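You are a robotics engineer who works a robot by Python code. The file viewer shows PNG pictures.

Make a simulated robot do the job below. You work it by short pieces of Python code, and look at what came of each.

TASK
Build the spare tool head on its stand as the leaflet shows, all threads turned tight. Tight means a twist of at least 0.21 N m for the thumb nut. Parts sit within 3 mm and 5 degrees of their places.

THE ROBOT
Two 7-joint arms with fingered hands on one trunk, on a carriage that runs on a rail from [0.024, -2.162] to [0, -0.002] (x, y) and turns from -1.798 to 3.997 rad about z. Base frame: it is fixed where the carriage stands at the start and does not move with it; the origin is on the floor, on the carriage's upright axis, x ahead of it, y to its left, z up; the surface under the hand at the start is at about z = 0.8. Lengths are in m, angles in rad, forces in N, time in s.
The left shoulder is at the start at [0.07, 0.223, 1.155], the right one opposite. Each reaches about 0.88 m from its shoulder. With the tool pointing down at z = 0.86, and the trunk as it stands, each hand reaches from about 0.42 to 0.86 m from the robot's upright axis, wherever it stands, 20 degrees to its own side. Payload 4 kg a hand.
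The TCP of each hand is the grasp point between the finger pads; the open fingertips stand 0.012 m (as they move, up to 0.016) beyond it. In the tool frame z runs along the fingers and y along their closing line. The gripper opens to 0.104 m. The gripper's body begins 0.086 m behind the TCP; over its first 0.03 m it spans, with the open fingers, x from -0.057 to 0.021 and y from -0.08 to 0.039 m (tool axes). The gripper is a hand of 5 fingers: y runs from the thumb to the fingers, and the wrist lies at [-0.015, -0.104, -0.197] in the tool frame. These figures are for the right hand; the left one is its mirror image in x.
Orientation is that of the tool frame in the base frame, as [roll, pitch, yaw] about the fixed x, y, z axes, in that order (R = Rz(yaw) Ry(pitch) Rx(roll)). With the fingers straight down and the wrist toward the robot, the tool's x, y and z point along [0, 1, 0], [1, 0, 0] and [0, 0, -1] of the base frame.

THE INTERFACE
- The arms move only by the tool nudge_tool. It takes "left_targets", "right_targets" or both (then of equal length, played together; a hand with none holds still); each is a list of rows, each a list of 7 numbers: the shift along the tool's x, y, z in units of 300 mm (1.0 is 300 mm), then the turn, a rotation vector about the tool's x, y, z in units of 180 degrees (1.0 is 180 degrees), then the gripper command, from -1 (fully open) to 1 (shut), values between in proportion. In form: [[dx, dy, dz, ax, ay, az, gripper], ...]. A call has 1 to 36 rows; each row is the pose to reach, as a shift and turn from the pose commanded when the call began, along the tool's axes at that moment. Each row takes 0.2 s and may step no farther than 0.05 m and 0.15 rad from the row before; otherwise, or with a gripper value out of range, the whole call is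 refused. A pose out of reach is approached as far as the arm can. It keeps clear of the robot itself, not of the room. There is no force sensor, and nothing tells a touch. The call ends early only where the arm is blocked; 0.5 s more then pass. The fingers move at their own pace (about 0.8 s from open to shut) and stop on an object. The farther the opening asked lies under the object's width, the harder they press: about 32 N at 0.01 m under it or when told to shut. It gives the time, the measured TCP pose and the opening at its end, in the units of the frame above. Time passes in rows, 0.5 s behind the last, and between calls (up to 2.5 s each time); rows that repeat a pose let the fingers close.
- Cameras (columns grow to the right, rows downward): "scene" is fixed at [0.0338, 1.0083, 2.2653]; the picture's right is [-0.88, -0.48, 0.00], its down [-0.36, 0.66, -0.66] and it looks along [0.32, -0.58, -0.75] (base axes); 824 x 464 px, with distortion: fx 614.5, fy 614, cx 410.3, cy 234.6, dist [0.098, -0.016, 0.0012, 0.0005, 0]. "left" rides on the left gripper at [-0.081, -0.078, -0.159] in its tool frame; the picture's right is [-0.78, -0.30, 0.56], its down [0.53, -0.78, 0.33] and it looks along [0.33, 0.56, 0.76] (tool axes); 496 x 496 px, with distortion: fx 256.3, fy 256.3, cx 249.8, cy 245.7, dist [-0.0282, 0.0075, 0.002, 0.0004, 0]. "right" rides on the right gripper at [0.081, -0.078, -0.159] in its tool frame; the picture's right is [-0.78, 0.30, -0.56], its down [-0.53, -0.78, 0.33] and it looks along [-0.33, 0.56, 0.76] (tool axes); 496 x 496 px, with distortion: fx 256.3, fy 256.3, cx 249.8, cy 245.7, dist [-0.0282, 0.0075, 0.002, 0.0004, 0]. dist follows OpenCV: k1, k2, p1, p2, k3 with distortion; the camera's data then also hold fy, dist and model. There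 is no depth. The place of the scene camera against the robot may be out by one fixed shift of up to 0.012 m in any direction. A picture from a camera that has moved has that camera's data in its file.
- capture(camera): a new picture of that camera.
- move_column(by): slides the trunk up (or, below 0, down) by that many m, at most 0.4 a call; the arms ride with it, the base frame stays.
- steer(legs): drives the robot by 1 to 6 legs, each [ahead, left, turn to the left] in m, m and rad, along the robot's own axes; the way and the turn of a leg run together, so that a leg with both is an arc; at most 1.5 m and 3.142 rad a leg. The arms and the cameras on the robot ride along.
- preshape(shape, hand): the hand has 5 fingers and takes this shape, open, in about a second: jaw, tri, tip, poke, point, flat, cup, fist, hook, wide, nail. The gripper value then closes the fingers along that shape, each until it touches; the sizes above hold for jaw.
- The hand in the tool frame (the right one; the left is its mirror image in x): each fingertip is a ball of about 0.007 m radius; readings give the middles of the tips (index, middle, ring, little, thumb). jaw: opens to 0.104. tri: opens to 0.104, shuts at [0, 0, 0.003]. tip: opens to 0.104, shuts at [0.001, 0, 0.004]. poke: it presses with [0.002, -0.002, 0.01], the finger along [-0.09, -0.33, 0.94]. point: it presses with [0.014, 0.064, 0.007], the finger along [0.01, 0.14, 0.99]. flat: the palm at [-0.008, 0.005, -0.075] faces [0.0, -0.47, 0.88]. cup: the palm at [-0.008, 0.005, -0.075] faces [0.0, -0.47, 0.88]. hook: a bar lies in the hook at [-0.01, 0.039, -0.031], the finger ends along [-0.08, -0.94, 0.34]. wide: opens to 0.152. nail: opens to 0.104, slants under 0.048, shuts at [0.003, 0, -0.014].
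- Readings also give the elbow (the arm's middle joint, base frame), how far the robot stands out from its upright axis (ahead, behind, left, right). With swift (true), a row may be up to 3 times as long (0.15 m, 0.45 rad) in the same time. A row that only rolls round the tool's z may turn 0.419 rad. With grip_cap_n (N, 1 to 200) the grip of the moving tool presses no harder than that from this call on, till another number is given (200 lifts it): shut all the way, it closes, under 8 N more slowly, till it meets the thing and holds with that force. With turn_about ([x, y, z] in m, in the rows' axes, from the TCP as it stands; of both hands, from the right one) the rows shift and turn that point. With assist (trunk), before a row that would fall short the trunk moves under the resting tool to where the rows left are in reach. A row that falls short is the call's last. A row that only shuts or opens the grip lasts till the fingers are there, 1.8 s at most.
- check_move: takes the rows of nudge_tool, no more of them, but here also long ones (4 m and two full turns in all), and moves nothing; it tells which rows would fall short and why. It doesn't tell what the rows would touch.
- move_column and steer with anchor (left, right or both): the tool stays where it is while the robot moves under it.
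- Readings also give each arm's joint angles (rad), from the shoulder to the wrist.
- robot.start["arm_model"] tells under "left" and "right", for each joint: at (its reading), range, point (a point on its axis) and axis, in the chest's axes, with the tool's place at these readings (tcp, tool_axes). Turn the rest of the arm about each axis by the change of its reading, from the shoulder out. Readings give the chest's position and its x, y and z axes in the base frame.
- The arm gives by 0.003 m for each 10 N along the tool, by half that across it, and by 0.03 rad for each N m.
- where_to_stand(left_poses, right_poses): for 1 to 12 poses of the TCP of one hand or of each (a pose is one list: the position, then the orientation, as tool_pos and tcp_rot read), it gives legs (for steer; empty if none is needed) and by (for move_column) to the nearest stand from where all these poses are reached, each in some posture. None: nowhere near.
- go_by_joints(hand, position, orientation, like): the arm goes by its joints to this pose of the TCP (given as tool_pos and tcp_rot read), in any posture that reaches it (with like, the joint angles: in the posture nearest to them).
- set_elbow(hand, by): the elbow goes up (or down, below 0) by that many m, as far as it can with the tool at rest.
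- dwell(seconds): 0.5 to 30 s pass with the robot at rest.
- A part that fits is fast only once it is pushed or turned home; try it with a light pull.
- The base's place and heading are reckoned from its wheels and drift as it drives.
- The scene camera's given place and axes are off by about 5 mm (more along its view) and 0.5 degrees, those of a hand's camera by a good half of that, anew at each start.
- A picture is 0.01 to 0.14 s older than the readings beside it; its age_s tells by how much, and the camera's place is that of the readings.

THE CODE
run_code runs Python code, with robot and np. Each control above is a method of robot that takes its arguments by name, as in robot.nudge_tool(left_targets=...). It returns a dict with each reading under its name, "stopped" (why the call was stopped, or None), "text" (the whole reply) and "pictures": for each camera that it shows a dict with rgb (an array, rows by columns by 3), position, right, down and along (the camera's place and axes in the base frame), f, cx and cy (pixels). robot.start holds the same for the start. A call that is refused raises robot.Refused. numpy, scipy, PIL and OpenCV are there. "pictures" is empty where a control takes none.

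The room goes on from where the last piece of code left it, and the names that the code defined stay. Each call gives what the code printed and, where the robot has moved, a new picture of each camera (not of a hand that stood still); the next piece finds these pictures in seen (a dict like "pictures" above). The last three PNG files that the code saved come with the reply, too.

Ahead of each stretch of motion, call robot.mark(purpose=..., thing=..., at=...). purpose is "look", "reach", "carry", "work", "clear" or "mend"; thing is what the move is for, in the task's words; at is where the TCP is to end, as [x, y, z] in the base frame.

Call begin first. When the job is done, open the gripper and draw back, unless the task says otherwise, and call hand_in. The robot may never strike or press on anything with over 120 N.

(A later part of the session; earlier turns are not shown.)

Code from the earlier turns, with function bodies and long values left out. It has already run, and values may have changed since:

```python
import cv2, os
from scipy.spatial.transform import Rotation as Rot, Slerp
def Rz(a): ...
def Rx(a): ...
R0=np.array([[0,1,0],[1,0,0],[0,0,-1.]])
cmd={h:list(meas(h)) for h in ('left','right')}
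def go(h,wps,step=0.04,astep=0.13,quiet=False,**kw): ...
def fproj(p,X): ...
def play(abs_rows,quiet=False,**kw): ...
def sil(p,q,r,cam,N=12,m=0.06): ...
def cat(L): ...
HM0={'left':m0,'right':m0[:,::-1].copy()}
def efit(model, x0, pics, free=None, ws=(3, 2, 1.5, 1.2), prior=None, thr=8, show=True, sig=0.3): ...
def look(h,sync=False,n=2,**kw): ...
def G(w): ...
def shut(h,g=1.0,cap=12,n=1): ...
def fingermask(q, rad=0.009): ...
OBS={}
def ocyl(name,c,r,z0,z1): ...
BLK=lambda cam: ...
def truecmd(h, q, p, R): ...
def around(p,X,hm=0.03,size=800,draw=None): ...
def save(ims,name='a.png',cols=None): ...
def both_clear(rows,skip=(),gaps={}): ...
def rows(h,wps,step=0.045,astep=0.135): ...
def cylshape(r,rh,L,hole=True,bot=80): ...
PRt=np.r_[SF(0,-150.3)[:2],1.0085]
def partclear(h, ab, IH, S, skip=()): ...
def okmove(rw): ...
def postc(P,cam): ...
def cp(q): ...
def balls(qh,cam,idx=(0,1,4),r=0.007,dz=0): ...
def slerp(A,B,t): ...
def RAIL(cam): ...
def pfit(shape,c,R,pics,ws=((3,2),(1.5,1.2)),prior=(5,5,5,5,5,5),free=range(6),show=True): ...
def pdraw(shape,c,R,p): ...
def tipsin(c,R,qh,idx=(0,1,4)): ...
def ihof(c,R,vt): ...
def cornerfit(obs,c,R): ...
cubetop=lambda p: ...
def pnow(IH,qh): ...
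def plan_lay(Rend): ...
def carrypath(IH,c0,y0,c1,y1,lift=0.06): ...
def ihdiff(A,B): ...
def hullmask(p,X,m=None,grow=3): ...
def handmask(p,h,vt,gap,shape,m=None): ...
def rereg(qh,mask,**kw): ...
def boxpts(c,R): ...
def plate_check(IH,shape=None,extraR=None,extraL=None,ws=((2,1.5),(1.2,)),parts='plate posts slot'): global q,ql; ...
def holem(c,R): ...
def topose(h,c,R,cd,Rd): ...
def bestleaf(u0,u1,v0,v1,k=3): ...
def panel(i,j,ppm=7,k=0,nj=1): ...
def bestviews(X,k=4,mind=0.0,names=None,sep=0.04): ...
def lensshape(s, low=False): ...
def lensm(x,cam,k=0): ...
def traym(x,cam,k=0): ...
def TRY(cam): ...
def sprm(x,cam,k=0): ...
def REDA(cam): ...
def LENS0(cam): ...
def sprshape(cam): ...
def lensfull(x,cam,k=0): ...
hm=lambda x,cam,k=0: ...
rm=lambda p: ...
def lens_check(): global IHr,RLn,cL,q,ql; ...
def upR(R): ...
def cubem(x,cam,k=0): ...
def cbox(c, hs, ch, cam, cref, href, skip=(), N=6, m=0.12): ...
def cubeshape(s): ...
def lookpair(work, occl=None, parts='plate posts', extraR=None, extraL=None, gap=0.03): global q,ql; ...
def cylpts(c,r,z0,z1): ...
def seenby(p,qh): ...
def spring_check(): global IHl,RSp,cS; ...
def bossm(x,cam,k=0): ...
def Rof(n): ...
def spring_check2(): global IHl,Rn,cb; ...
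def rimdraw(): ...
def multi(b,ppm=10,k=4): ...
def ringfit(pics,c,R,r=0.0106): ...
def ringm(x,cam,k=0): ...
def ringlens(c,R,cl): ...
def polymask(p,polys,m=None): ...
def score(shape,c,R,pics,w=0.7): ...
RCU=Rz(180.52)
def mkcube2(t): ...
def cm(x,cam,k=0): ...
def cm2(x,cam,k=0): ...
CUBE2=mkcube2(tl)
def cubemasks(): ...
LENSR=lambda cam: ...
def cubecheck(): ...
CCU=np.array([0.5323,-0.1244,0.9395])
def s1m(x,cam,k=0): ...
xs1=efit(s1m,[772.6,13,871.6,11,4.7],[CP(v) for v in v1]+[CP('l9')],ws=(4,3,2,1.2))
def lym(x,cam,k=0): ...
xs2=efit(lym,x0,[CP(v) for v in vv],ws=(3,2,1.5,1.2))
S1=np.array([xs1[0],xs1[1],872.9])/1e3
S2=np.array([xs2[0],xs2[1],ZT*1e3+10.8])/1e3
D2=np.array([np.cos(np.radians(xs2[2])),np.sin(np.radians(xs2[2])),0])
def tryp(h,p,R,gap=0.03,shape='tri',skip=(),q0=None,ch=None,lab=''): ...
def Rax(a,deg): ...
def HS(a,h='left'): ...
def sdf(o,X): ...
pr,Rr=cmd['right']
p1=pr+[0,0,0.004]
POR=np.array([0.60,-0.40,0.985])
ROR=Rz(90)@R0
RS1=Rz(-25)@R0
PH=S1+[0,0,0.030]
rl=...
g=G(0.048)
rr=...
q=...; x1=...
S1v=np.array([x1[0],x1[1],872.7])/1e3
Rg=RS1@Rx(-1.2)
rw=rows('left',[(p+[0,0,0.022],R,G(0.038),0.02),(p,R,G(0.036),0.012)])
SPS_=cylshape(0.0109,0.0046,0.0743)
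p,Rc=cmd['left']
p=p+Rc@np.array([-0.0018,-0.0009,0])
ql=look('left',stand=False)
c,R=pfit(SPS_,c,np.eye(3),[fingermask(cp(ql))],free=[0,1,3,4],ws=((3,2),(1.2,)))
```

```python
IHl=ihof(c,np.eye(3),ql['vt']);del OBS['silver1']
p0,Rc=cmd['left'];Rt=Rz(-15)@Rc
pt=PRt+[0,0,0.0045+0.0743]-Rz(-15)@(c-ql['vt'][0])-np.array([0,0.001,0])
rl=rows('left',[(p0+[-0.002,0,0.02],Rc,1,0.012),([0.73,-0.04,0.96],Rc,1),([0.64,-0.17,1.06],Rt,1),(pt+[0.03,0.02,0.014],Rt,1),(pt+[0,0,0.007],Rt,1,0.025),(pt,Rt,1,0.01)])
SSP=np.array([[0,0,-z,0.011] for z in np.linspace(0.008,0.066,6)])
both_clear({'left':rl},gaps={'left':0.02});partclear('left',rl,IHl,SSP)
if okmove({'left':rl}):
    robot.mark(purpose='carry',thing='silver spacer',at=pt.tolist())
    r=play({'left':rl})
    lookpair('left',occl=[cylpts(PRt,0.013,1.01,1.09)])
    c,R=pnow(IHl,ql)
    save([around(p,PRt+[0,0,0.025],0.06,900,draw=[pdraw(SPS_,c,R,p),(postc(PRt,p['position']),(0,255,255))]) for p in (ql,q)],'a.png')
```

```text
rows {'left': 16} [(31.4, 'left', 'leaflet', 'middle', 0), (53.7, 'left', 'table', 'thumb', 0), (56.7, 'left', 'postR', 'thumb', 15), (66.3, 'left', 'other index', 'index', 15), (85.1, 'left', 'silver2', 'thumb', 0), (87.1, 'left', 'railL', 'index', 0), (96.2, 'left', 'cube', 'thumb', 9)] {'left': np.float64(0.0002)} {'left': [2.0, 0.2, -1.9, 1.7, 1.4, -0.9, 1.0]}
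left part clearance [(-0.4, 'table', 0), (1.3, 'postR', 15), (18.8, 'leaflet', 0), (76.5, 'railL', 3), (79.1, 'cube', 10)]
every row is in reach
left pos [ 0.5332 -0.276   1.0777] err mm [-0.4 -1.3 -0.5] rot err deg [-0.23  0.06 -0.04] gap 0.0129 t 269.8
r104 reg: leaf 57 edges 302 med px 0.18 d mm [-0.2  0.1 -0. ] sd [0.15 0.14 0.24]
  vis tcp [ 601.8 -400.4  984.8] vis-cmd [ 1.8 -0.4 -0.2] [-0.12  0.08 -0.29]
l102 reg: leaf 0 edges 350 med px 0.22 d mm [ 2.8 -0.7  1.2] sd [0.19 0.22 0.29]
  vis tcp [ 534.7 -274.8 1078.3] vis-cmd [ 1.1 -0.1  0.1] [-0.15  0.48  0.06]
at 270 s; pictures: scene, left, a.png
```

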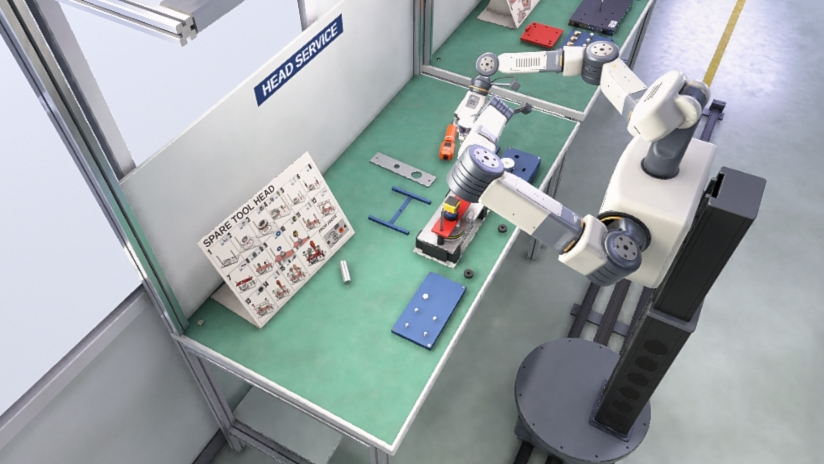

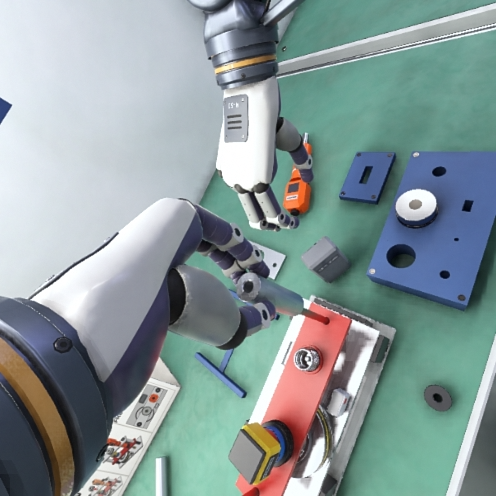

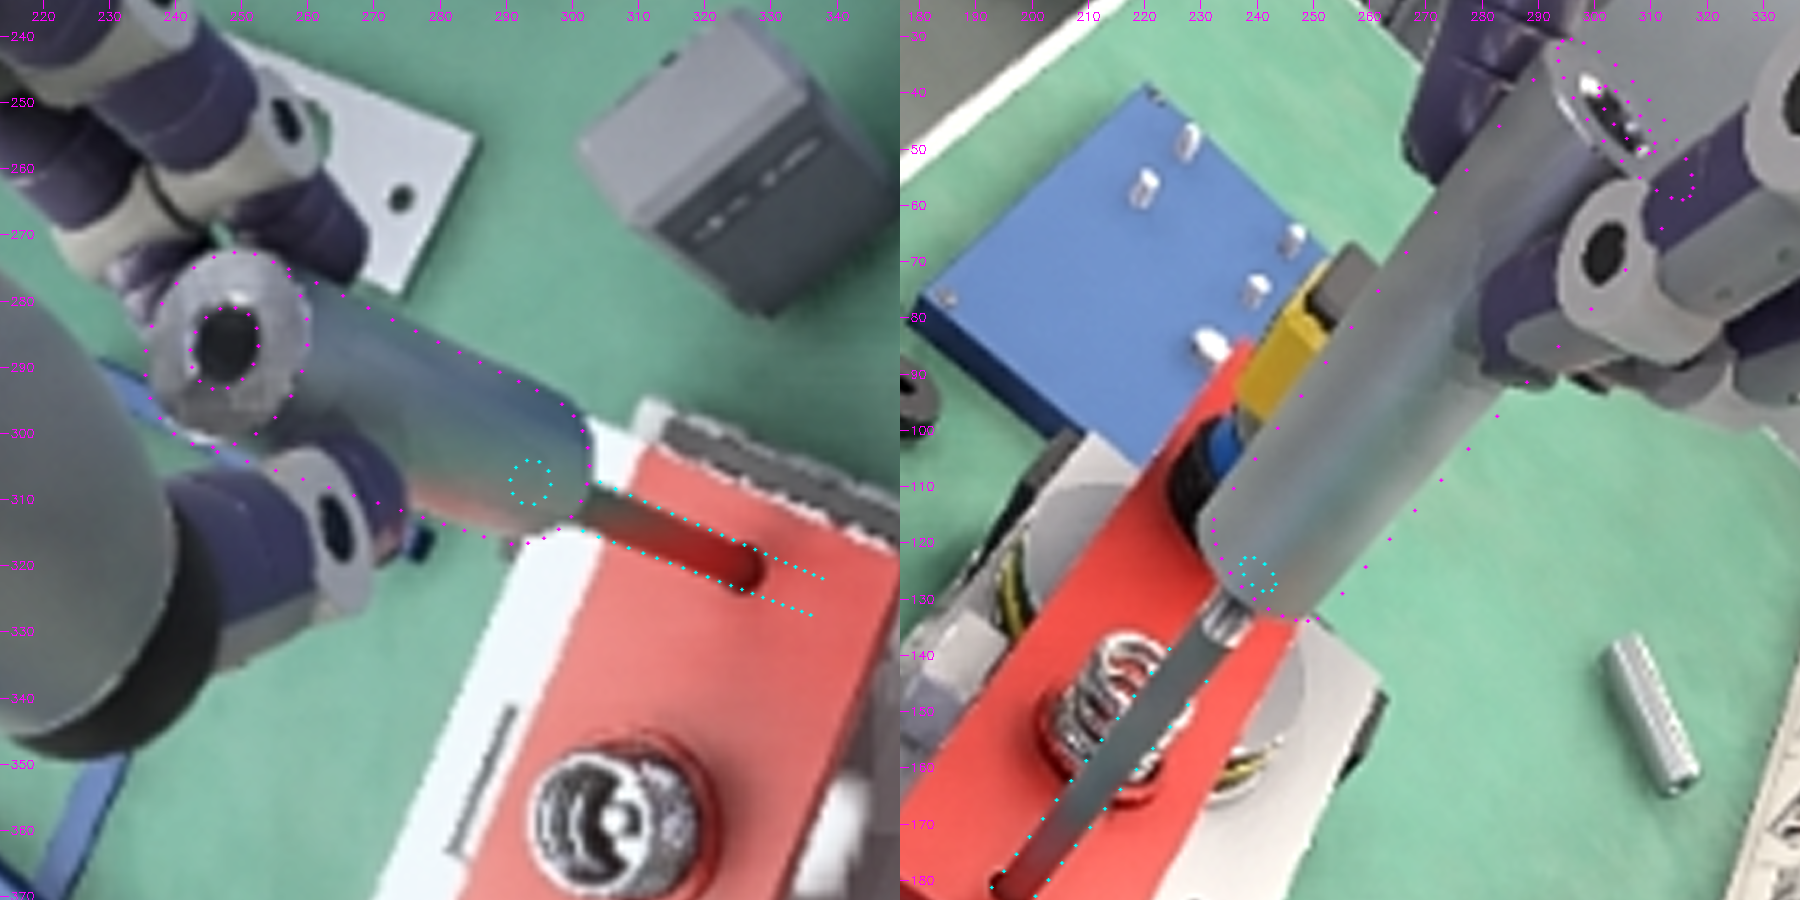

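```python
def tipmask(p,qh,idx=(0,1,4),rad=0.0085,m=None):
    m=HM0[p['hand']].copy() if m is None else m;v,Rv=qh['vt']
    for i in idx:
        for dz in(0.003,-0.005,-0.013):
            X=v+Rv@(qh['tips'][i]+[0,np.sign(qh['tips'][i][1])*max(0,-dz)*0.4,dz]);uv=fproj(p,X[None])[0];d=(X-p['position'])@p['along']
            cv2.circle(m,(int(uv[0]),int(uv[1])),int(rad*275/d),1,-1)
    d=cp(p);d['mask']=m;return d
def spcheck(P,IH,z0=0.915,z1=0.995,hm=0.05,oidx=(0,1),dz=0):
    c,R=pnow(IH,ql);a=fingermask(cp(ql),0.008);b=tipmask(q,ql,oidx)
    c,R=pfit(SPS_,c,R,[a,b],ws=((3,2),(1.5,1.2)),free=[0,1,2,3,4],prior=(3,3,3,3,3,3))
    X=c+np.array([[0.011*np.cos(t),0.011*np.sin(t),z] for t in np.linspace(0,6.28,12) for z in(0,-0.0743)])@R.T
    pm=lambda x,cam,k=0:sil(np.r_[x[:2]/1e3,z0],np.r_[x[:2]/1e3,z1],x[2]/1e3,cam,24)
    pics=[]
    for p_ in(a,b): d=cp(p_);d['mask']=hullmask(p_,X,p_['mask'].copy(),1);pics.append(d)
    x=efit(pm,np.r_[P[:2]*1e3,3.95],pics,ws=(2,1.5,1.2),prior=(2,2,0.3))
    Pv=np.r_[x[:2]/1e3,P[2]];bot=c+R@[0,0,-0.0743]
    at=bot+R[:,2]*(P[2]-bot[2])/R[2,2] if bot[2]<P[2] else bot
    print('bottom - post top',((bot-Pv)*1e3).round(2),'axis at post top',((at-Pv)*1e3).round(2),'tilt deg',np.degrees(R[:2,2]).round(2));ihdiff(IH,ihof(c,R,ql['vt']))
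    save([around(p,bot+[0,0,0.02+dz],hm,900,draw=[pdraw(SPS_,c,R,p),(cat(pm(x,p['position']))[0],(0,255,255))]) for p in (ql,q)],'a.png')
    return c,R,Pv
c,R,Pv=spcheck(PRt,IHl)
```

```text
fit [ 535.55 -276.69 1086.61    0.      0.37    0.  ] 
 sd [0.09 0.11 0.08 0.13 0.12 0.  ] n [34, 41] med px 0.22
fit [ 534.02 -274.65    3.81] 
 sd [0.05 0.06 0.04] n [41, 47] med px 0.08
bottom - post top [-1.93 -2.75  3.89] axis at post top [-1.93 -2.75  3.89] tilt deg [2.67 0.55]
in-hand change mm [-0.4  0.9  0.8] deg [ 1.44 -1.55 -0.04]
at 270 s; pictures: a.png
```

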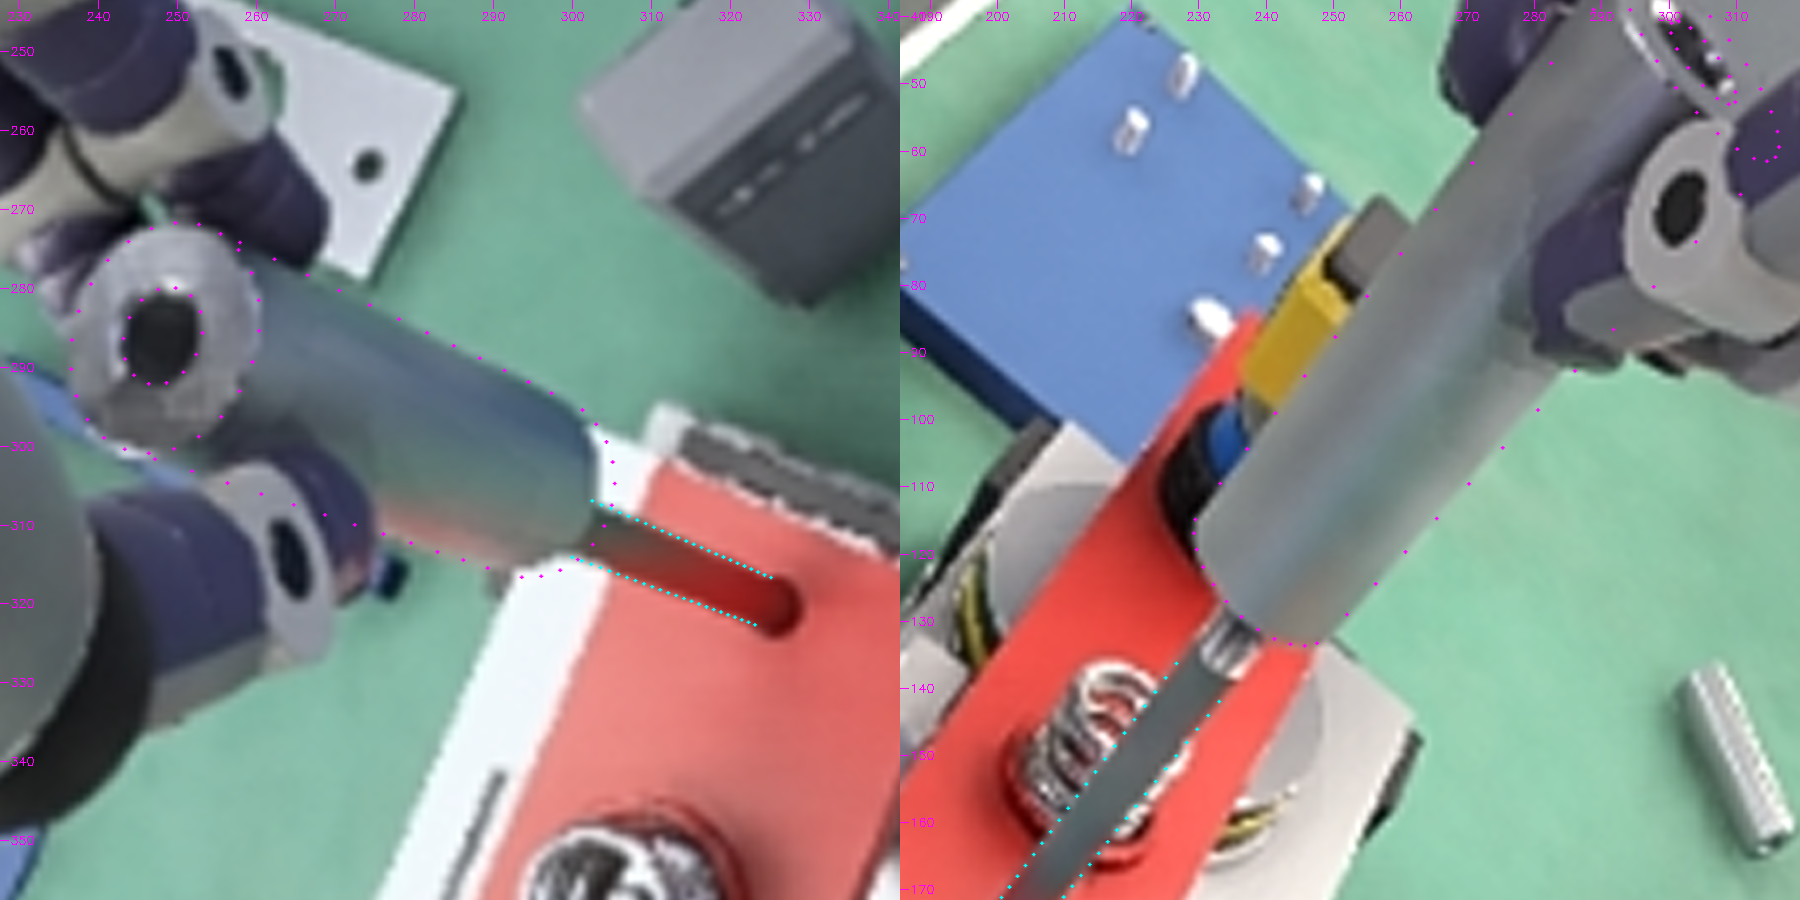

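```python
def latfit(p,bot,top,r,ws=(3.5,2,1.2),N=24,tilt=True,rp=0.3):
    e=(bot-p['position'])*[1,1,0];e/=np.linalg.norm(e);n=np.array([-e[1],e[0],0])
    m=lambda x,cam,k=0:sil(bot+n*x[0]/1e3,top+n*(x[0]+x[1])/1e3,x[2]/1e3,cam,N,0.04)
    x=efit(m,[0,0,r*1e3],[p],free=[0,1,2] if tilt else [0,2],ws=ws,prior=(5,4,rp),show=False)
    return n,x,m
def spcheck(P,IH,z0=0.915,z1=0.995,hm=0.05,oidx=(0,1),dz=0,own=None):
    c,R=pnow(IH,ql);a=own or fingermask(cp(ql),0.008);b=tipmask(q,ql,oidx);bot=c+R@[0,0,-0.0743]
    X=c+np.array([[0.012*np.cos(t),0.012*np.sin(t),z] for t in np.linspace(0,6.28,12) for z in(0,-0.0743)])@R.T
    A=[];B=[];T=[];ims=[]
    for p_ in(a,b):
        n,xs,ms=latfit(p_,bot,c,0.0109);d=cp(p_);d['mask']=hullmask(p_,X,p_['mask'].copy(),1)
        n2,xp,mp=latfit(d,np.r_[P[:2],z0],np.r_[P[:2],z1],0.0039,tilt=False,ws=(2,1.2))
        ob=(bot-P)@n*1e3+xs[0]-xp[0];ot=(c-P)@n*1e3+xs[0]+xs[1]-xp[0];A.append(n[:2]);B.append(ob);T.append(ot);print(' n',n[:2].round(2),'spacer',xs.round(2),'post',xp.round(2),'off bottom %.2f top %.2f'%(ob,ot))
        ims.append(around(p_,bot+[0,0,0.02+dz],hm,900,draw=[cat(ms(xs,p_['position']))[0],(cat(mp(xp,p_['position']))[0],(0,255,255))]))
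    ob=np.linalg.solve(A,B);ot=np.linalg.solve(A,T);print('bottom off',ob.round(2),'top off',ot.round(2),'bottom z-post top',round((bot[2]-P[2])*1e3,1),'tilt',np.degrees((ot-ob)/74.3).round(2))
    save(ims,'a.png');return ob/1e3,ot/1e3,bot[2]-P[2]
ob,ot,hz=spcheck(PRt,IHl)
```

```text
n [-0.06  1.  ] spacer [-1.03  0.47 11.04] post [0.07 0.   3.8 ] off bottom -2.56 top -1.76
 n [-1.    0.07] spacer [ 1.88 -0.6  10.97] post [-0.08  0.    3.82] off bottom 1.41 top 0.09
bottom off [-1.6  -2.65] top off [-0.21 -1.78] bottom z-post top 4.6 tilt [1.07 0.67]
at 270 s; pictures: a.png
```

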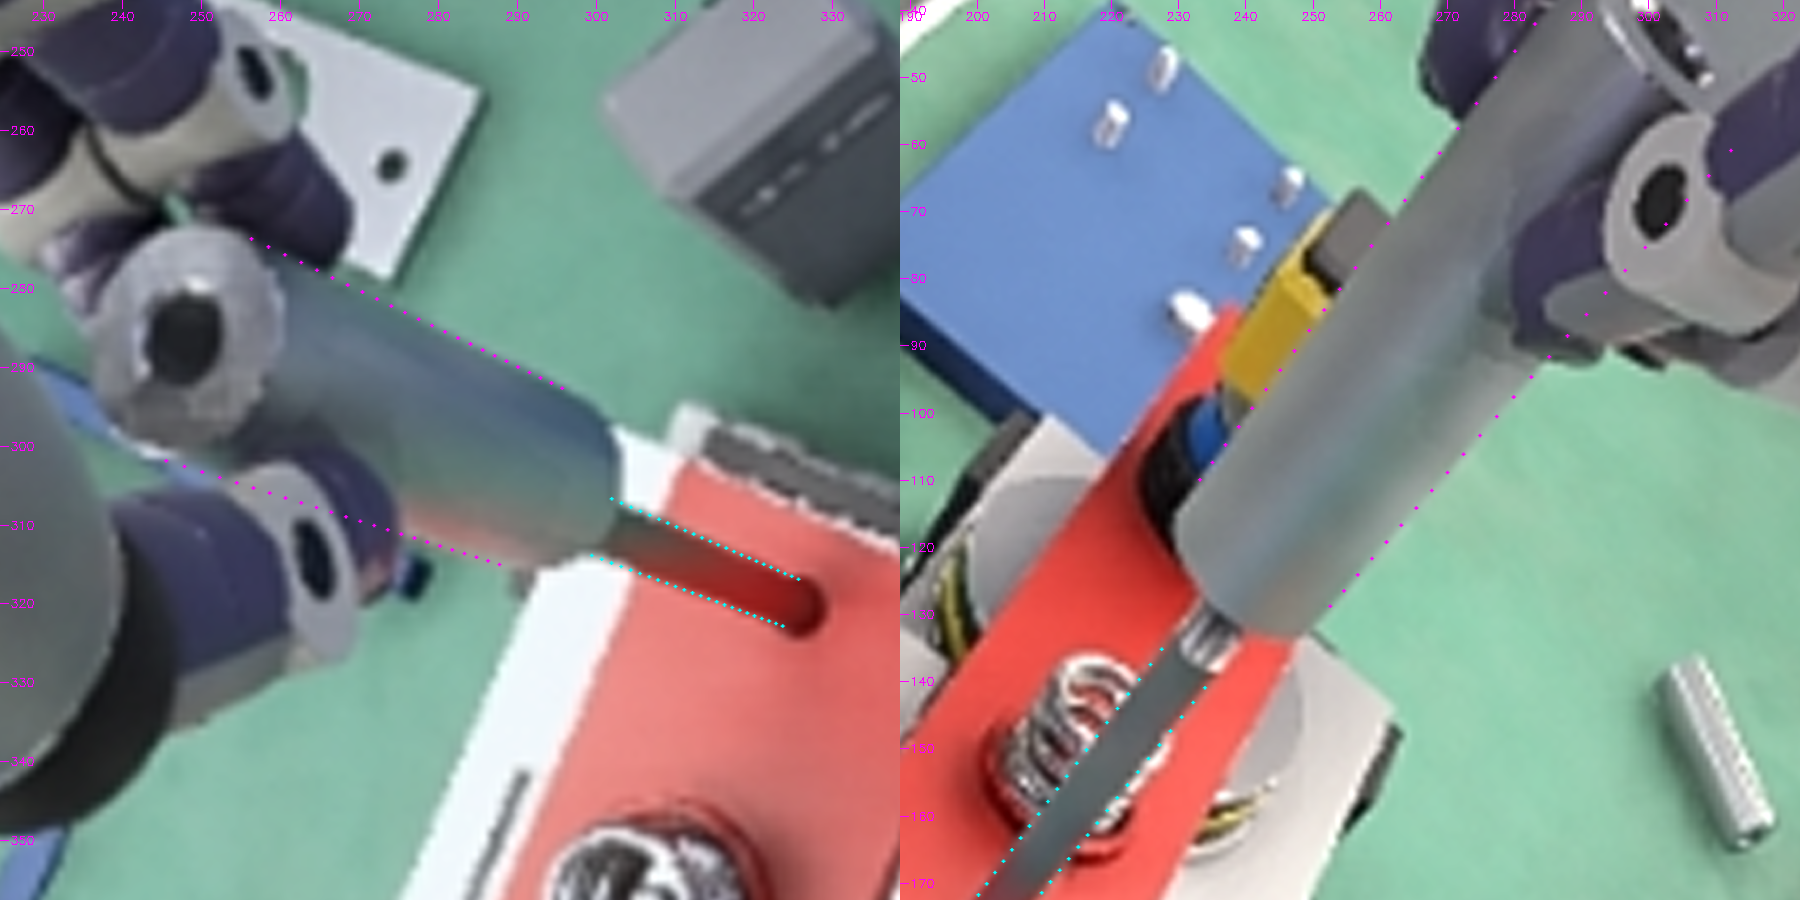

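```python
def spmove(h,IH,qh,ob,ot,dz,kt=1.0,L=0.0743):
    c,R=pnow(IH,qh);bot=c+R@[0,0,-L];t=(ot-ob)/L*kt
    dR=Rot.from_rotvec([t[1],-t[0],0]).as_matrix();p,Rc=cmd[h];v=qh['vt'][0]
    return p+(dR-np.eye(3))@(v-bot)+np.r_[-ob,dz],dR@Rc
p,Rc=spmove('left',IHl,ql,ob,ot,-0.0024,0.9)
r=go('left',[(p,Rc,1,0.003)])
lookpair('left',occl=[cylpts(PRt,0.013,1.01,1.09)])
ob,ot,hz=spcheck(PRt,IHl)
```

```text
left pos [ 0.534  -0.2727  1.0751] err mm [-0.1 -0.  -0.7] rot err deg [-0.2  -0.18 -0.22] gap 0.0129 t 270.7
r105 reg: leaf 57 edges 305 med px 0.18 d mm [-0.2  0.1 -0.1] sd [0.15 0.14 0.23]
  vis tcp [ 601.7 -400.6  984.8] vis-cmd [ 1.7 -0.6 -0.2] [-0.09  0.07 -0.3 ]
l103 reg: leaf 1 edges 339 med px 0.24 d mm [ 2.  -0.   1.7] sd [0.19 0.21 0.3 ]
  vis tcp [ 535.5 -271.9 1075.5] vis-cmd [ 1.5  0.9 -0.3] [-0.08  0.17  0.06]
 n [-0.08  1.  ] spacer [-0.97  0.47 11.1 ] post [0.07 0.   3.79] off bottom 1.02 top 1.04
 n [-1.    0.08] spacer [ 1.83 -0.59 10.97] post [-0.08  0.    3.84] off bottom -0.66 top -0.38
bottom off [0.75 1.08] top off [0.47 1.08] bottom z-post top 1.8 tilt [-0.22 -0.  ]
at 271 s; pictures: scene, left, a.png
```

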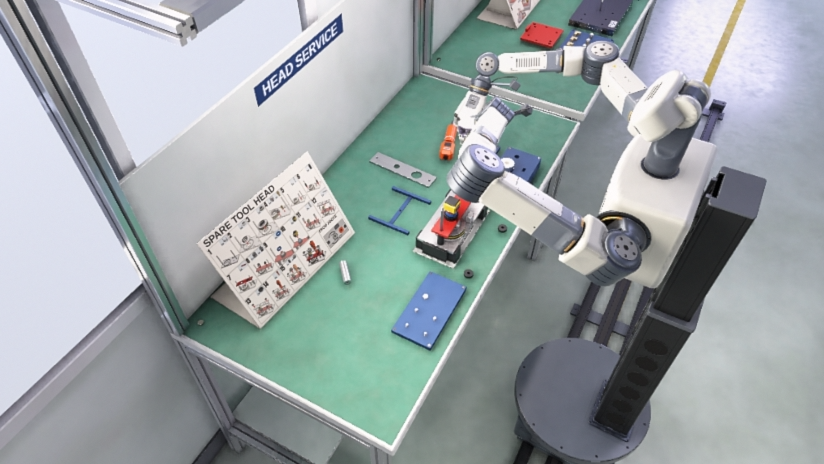

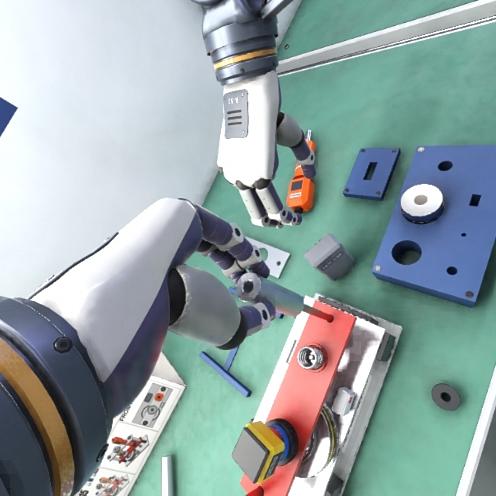

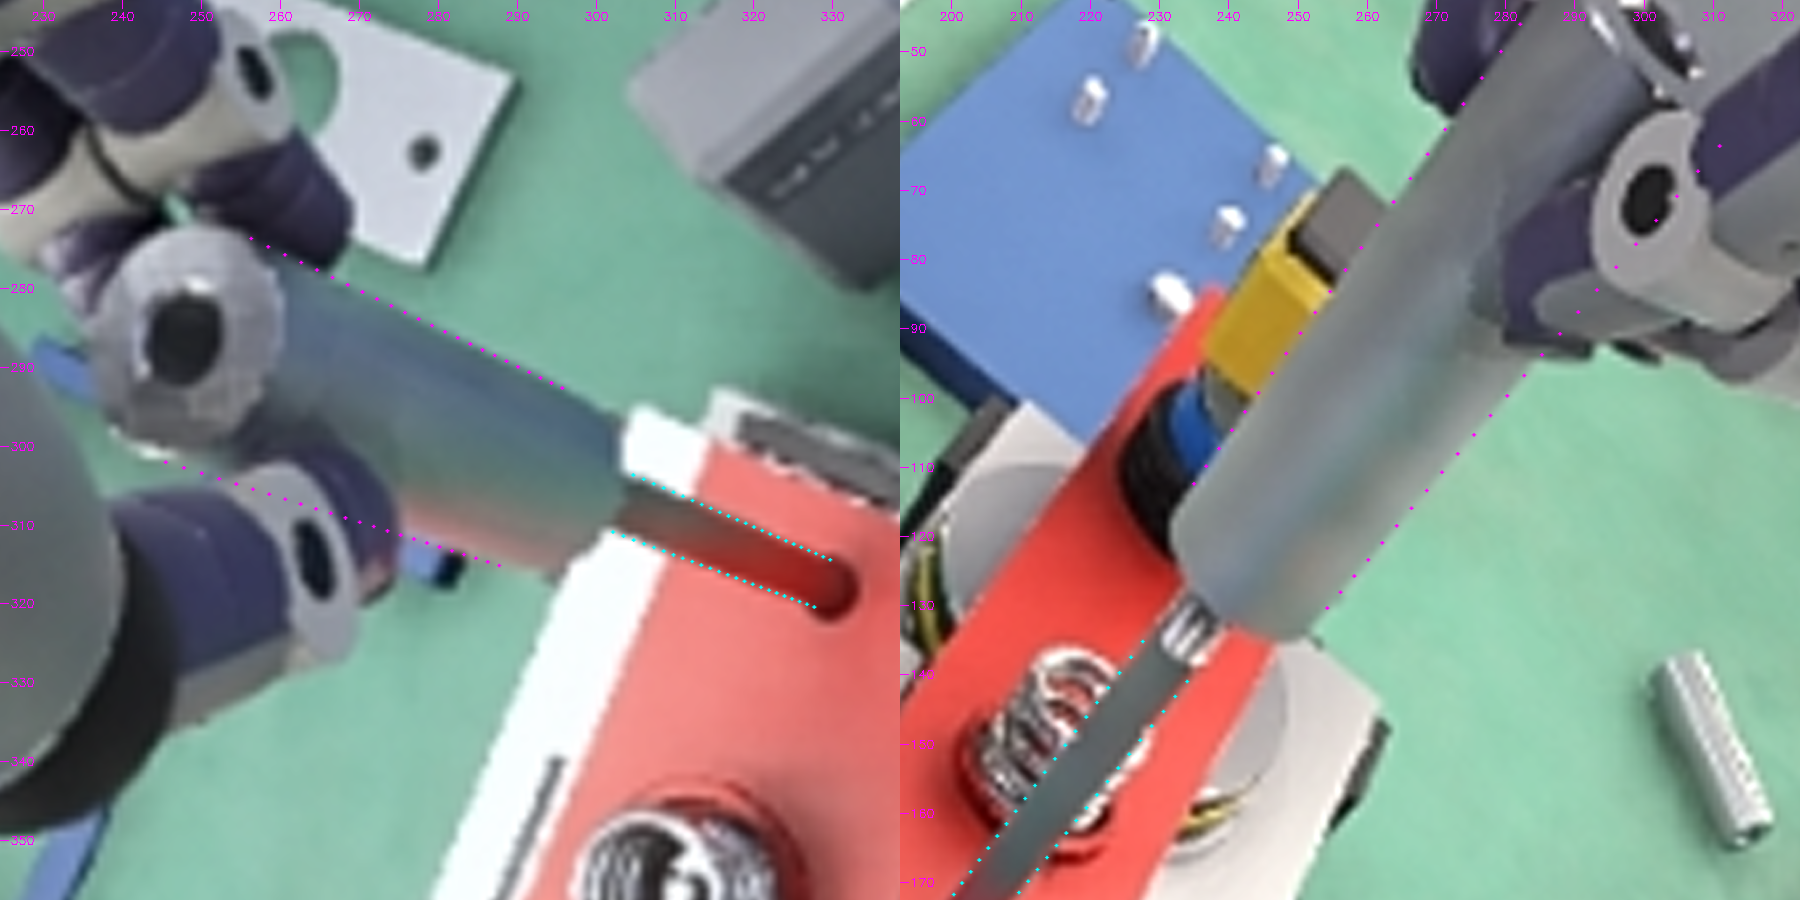

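```python
p,Rc=spmove('left',IHl,ql,ob*0.9,ot*0.9,0,0.5)
r=go('left',[(p,Rc,1),(p-[0,0,0.009],Rc,1,0.0018)])
lookpair('left',occl=[cylpts(PRt,0.013,1.0,1.08)])
ob,ot,hz=spcheck(PRt,IHl,z1=0.99)
```

```text
left pos [ 0.5327 -0.2745  1.0651] err mm [-0.8 -0.8 -1.7] rot err deg [-0.2  -0.28 -0.22] gap 0.0129 t 272.4
r106 reg: leaf 54 edges 303 med px 0.18 d mm [-0.5  0.5 -0.3] sd [0.16 0.14 0.23]
  vis tcp [ 601.8 -400.7  985. ] vis-cmd [ 1.8 -0.7  0. ] [-0.1   0.1  -0.29]
l104 reg: leaf 0 edges 345 med px 0.27 d mm [ 0.3 -1.8  1.6] sd [0.19 0.22 0.3 ]
  vis tcp [ 533.7 -273.4 1065.9] vis-cmd [ 0.3  0.3 -0.9] [-0.07  0.02  0.01]
 n [-0.07  1.  ] spacer [-0.93  0.38 11.04] post [0.15 0.   3.8 ] off bottom -0.41 top -0.47
 n [-1.    0.07] spacer [ 1.61 -0.65 11.03] post [-0.07  0.    3.86] off bottom 0.68 top 0.97
bottom off [-0.72 -0.46] top off [-1.01 -0.55] bottom z-post top -7.8 tilt [-0.23 -0.07]
at 272 s; pictures: scene, left, a.png
```

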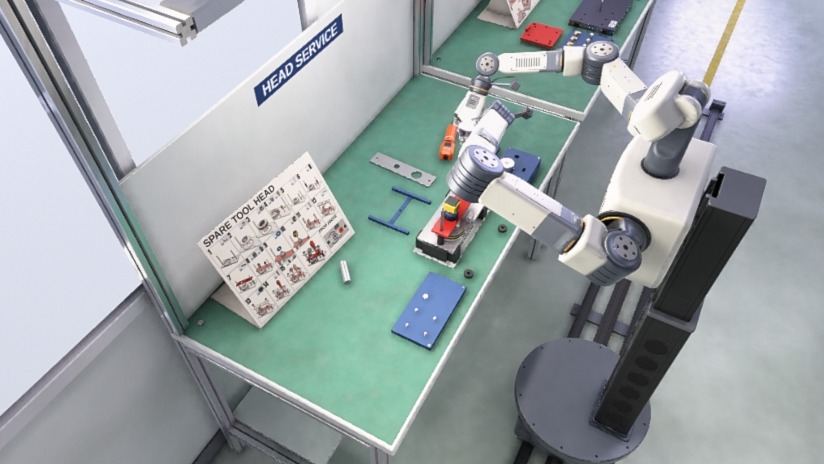

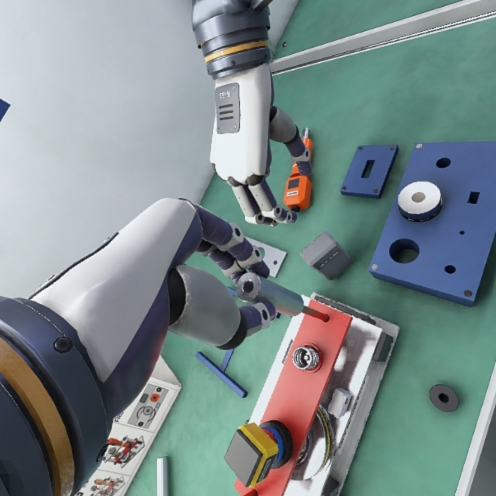

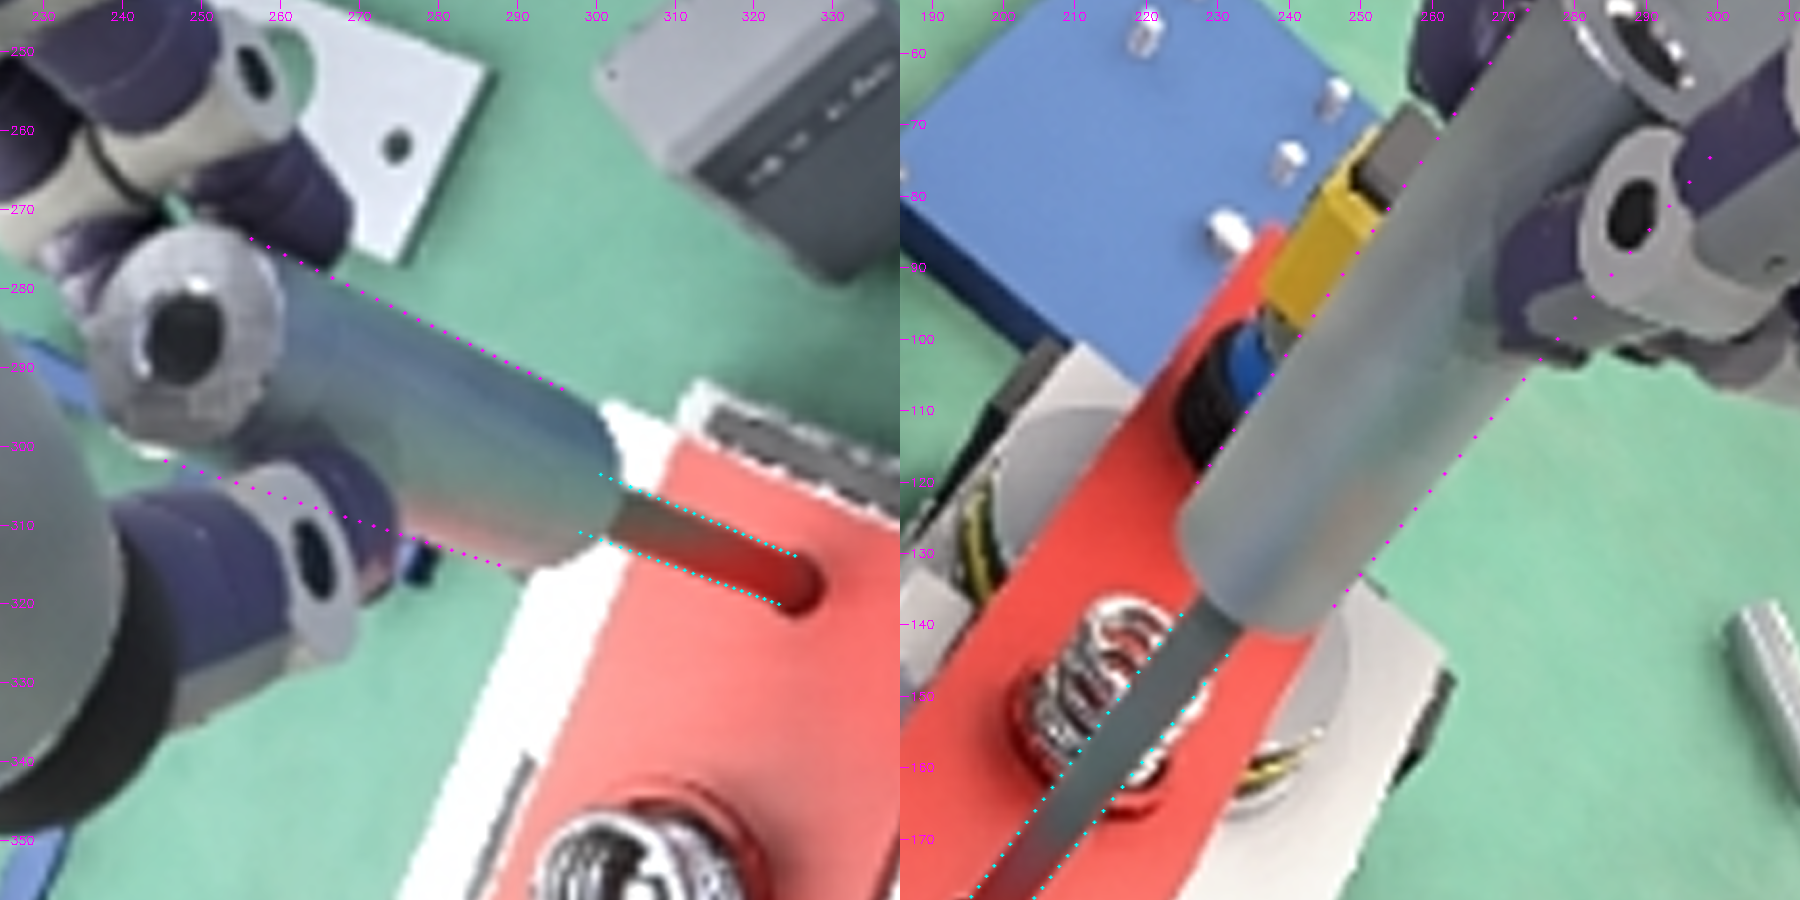

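```python
p,Rc=cmd['left'];p=p+[0.0006,0.0004,0]
rl=rows('left',[(p-[0,0,0.008],Rc,1,0.004),(p-[0,0,0.080],Rc,1,0.012),(p-[0,0,0.088],Rc,1,0.004)])
both_clear({'left':rl},gaps={'left':0.02},skip=('postR',))
r=play({'left':rl})
lookpair('left',occl=[cylpts(PRt,0.013,0.91,0.99)])
c,R=pnow(IHl,ql);print(c,c[2]-0.0743)
save([around(p_,PRt-[0,0,0.055],0.06,900,draw=[pdraw(SPS_,np.r_[PRt[:2],0.9125+0.0743],np.eye(3),p_)]) for p_ in (ql,q)],'a.png')
```

```text
rows {'left': 11} [(36.3, 'left', 'spring', 'thumb', 10), (43.7, 'left', 'other index', 'index', 8), (52.4, 'left', 'red', 'thumb', 10), (52.6, 'left', 'boss', 'thumb', 10), (92.4, 'left', 'bit', 'thumb', 6), (131.3, 'left', 'cube', 'thumb', 2)] {'left': 0} {'left': [1.8, 0.1, -2.0, 1.7, 1.1, -0.8, 1.1]}
left pos [ 0.5334 -0.2744  0.9786] err mm [-0.7 -1.1 -0.2] rot err deg [-0.2  -0.28 -0.22] gap 0.013 t 275.1
r107 reg: leaf 55 edges 214 med px 0.14 d mm [-0.5  0.5  0.6] sd [0.21 0.16 0.27]
  vis tcp [ 601.3 -400.7  986.1] vis-cmd [ 1.3 -0.7  1.1] [-0.15  0.09 -0.28]
l105 reg: leaf 0 edges 226 med px 0.2 d mm [ 1.  -0.3  1.6] sd [0.13 0.2  0.26]
  vis tcp [ 534.7 -272.7  979.3] vis-cmd [0.6 0.6 0.5] [-0.14 -0.05  0.01]
[ 0.5349 -0.2738  0.9884] 0.9140951273606177
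at 275 s; pictures: scene, left, a.png
```

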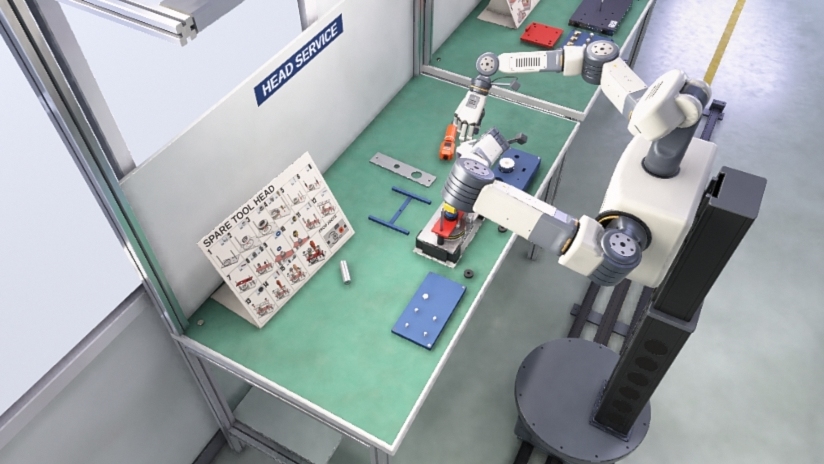

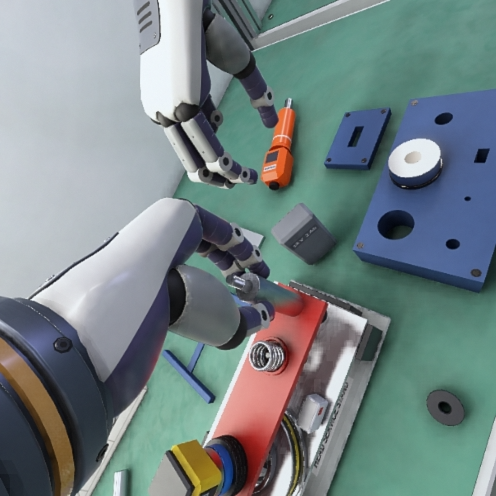

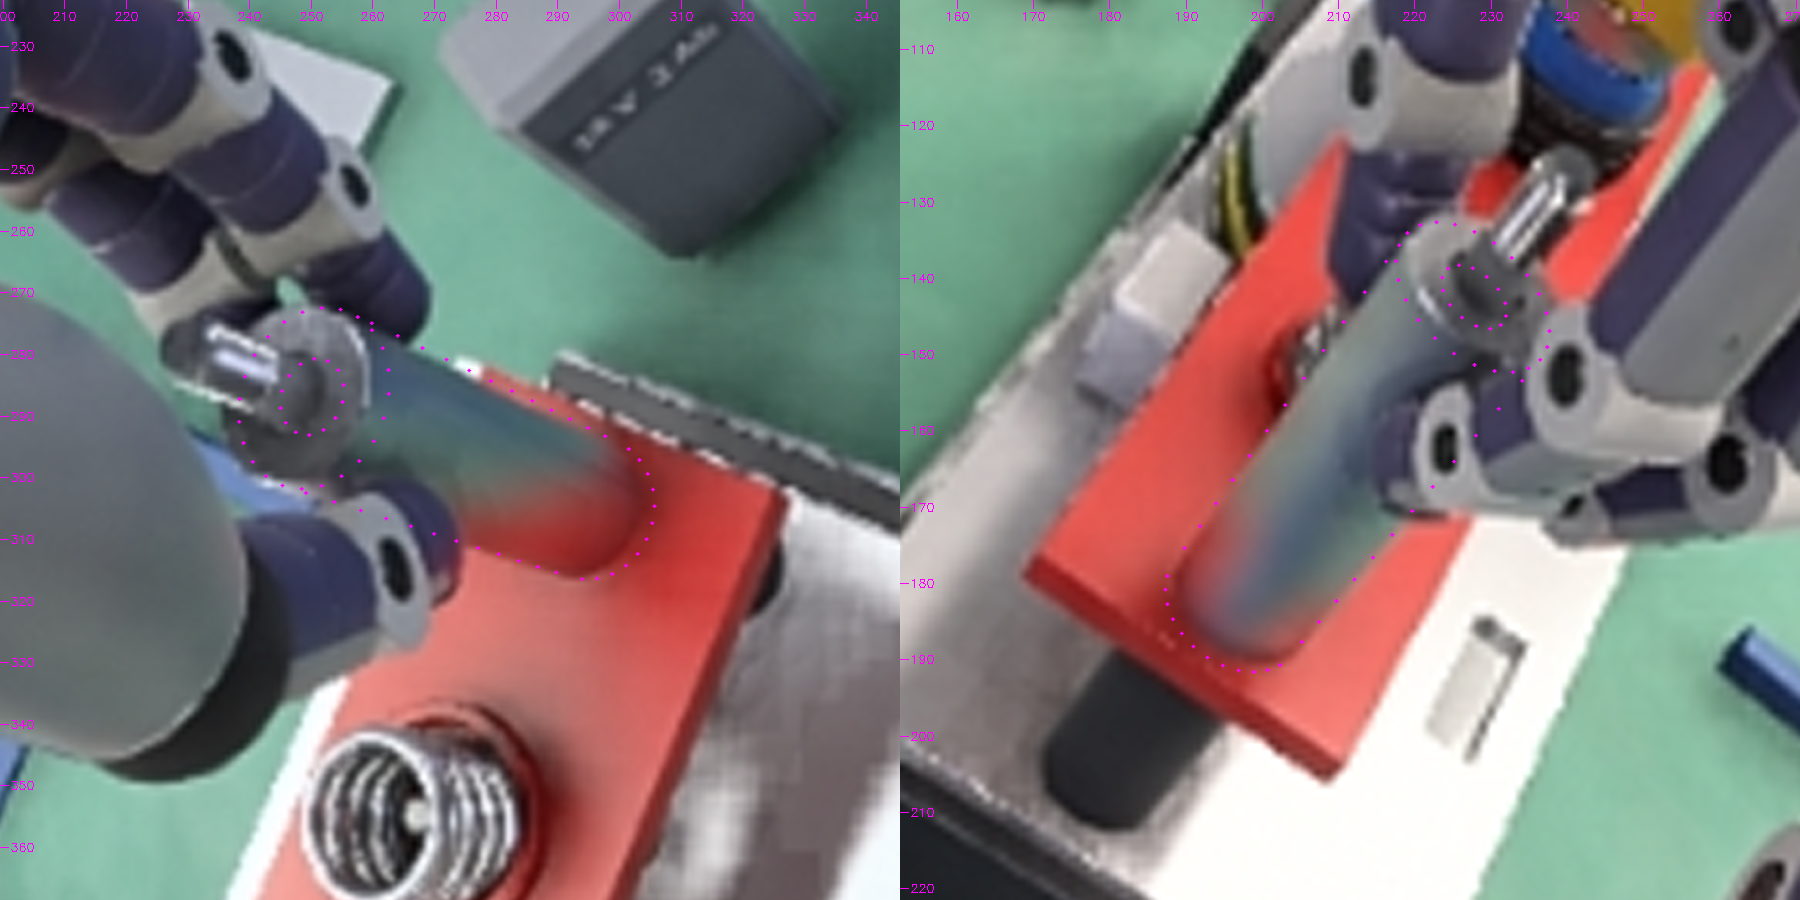

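```python
p,Rc=cmd['left'];p=p-[0,0,0.002]
ocyl('silR',PRt,0.011,0.9125,0.987)
r=go('left',[(p,Rc,1,0.002)],quiet=True)
RL2=Rz(xs2[2]+90)@R0;PG2=S2+D2*0.018+[0,0,0.0035];PH2=PG2+[0,0,0.035];g=G(0.04)
rl=rows('left',[(p,Rc,g),(p+[0,0,0.05],Rc,g,0.025),([0.60,-0.19,1.04],slerp(Rc,RL2,0.2),g),([0.70,0.04,0.94],slerp(Rc,RL2,0.75),g),(PH2+[-0.008,-0.008,0.015],RL2,g),(PH2,RL2,g,0.02)])
both_clear({'left':rl},gaps={'left':0.04})
if okmove({'left':rl}):
    robot.mark(purpose='clear',thing='silver spacer',at=(p+[0,0,0.05]).tolist())
    r=play({'left':rl[:3]},quiet=True)
    robot.mark(purpose='reach',thing='lying silver spacer',at=PH2.tolist())
    r=play({'left':rl[3:]})
    ql=look('left',stand=False);q=look('right',parts='plate posts',extra=[REDA,BLK,RAIL])
    x0=xs2.copy();x2=efit(lym,xs2,[fingermask(cp(ql))],free=[0,1,2],ws=(3,2,1.2))
    cR,_=pfit(SPS_,np.r_[PRt[:2],0.9873],np.eye(3),[q],free=[0,2],ws=((2,1.2),))
    save([around(ql,S2,0.06,900,draw=[cat(lym(x2,ql['position']))[0],(balls(ql,ql['position']),(0,255,255))]),around(q,PRt-[0,0,0.055],0.06,900,draw=[pdraw(SPS_,cR,np.eye(3),q)])],'a.png')
```

```text
rows {'left': 16} [(7.2, 'left', 'silR', 'thumb', 0), (14.1, 'left', 'postR', 'thumb', 0), (18.8, 'left', 'silver2', 'thumb', 15), (33.1, 'left', 'spring', 'thumb', 0), (35.4, 'left', 'table', 'index', 15), (40.0, 'left', 'other index', 'index', 1), (42.3, 'left', 'leaflet', 'index', 15)] {'left': np.float64(0.0002)} {'left': [1.5, 0.3, -2.2, 0.8, 1.2, -1.0, 1.6]}
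every row is in reach
left pos [0.7536 0.129  0.8441] err mm [ 0.4  2.4 -3.8] rot err deg [-0.43  0.19 -0.12] gap 0.0405 t 280.7
l106 reg: leaf 28 edges 0 med px 0.05 d mm [0.3 0.5 0.4] sd [0.15 0.11 0.17]
  vis tcp [754.9 129.7 845.3] vis-cmd [ 1.7  3.1 -2.6] [-0.34  0.2  -0.13]
r108 reg: leaf 55 edges 343 med px 0.23 d mm [0.2 0.4 0. ] sd [0.19 0.14 0.23]
  vis tcp [ 602.2 -400.7  985.4] vis-cmd [ 2.2 -0.7  0.4] [-0.11  0.15 -0.25]
fit [740.4  139.01 -44.7   10.4   75.2 ] 
 sd [0.11 0.11 0.27 0.   0.  ] n [34] med px 0.2
fit [ 534.83 -274.73  988.58    0.      0.      0.  ] 
 sd [0.06 0.   0.1  0.   0.   0.  ] n [69] med px 0.16
at 281 s; pictures: scene, left, a.png
```

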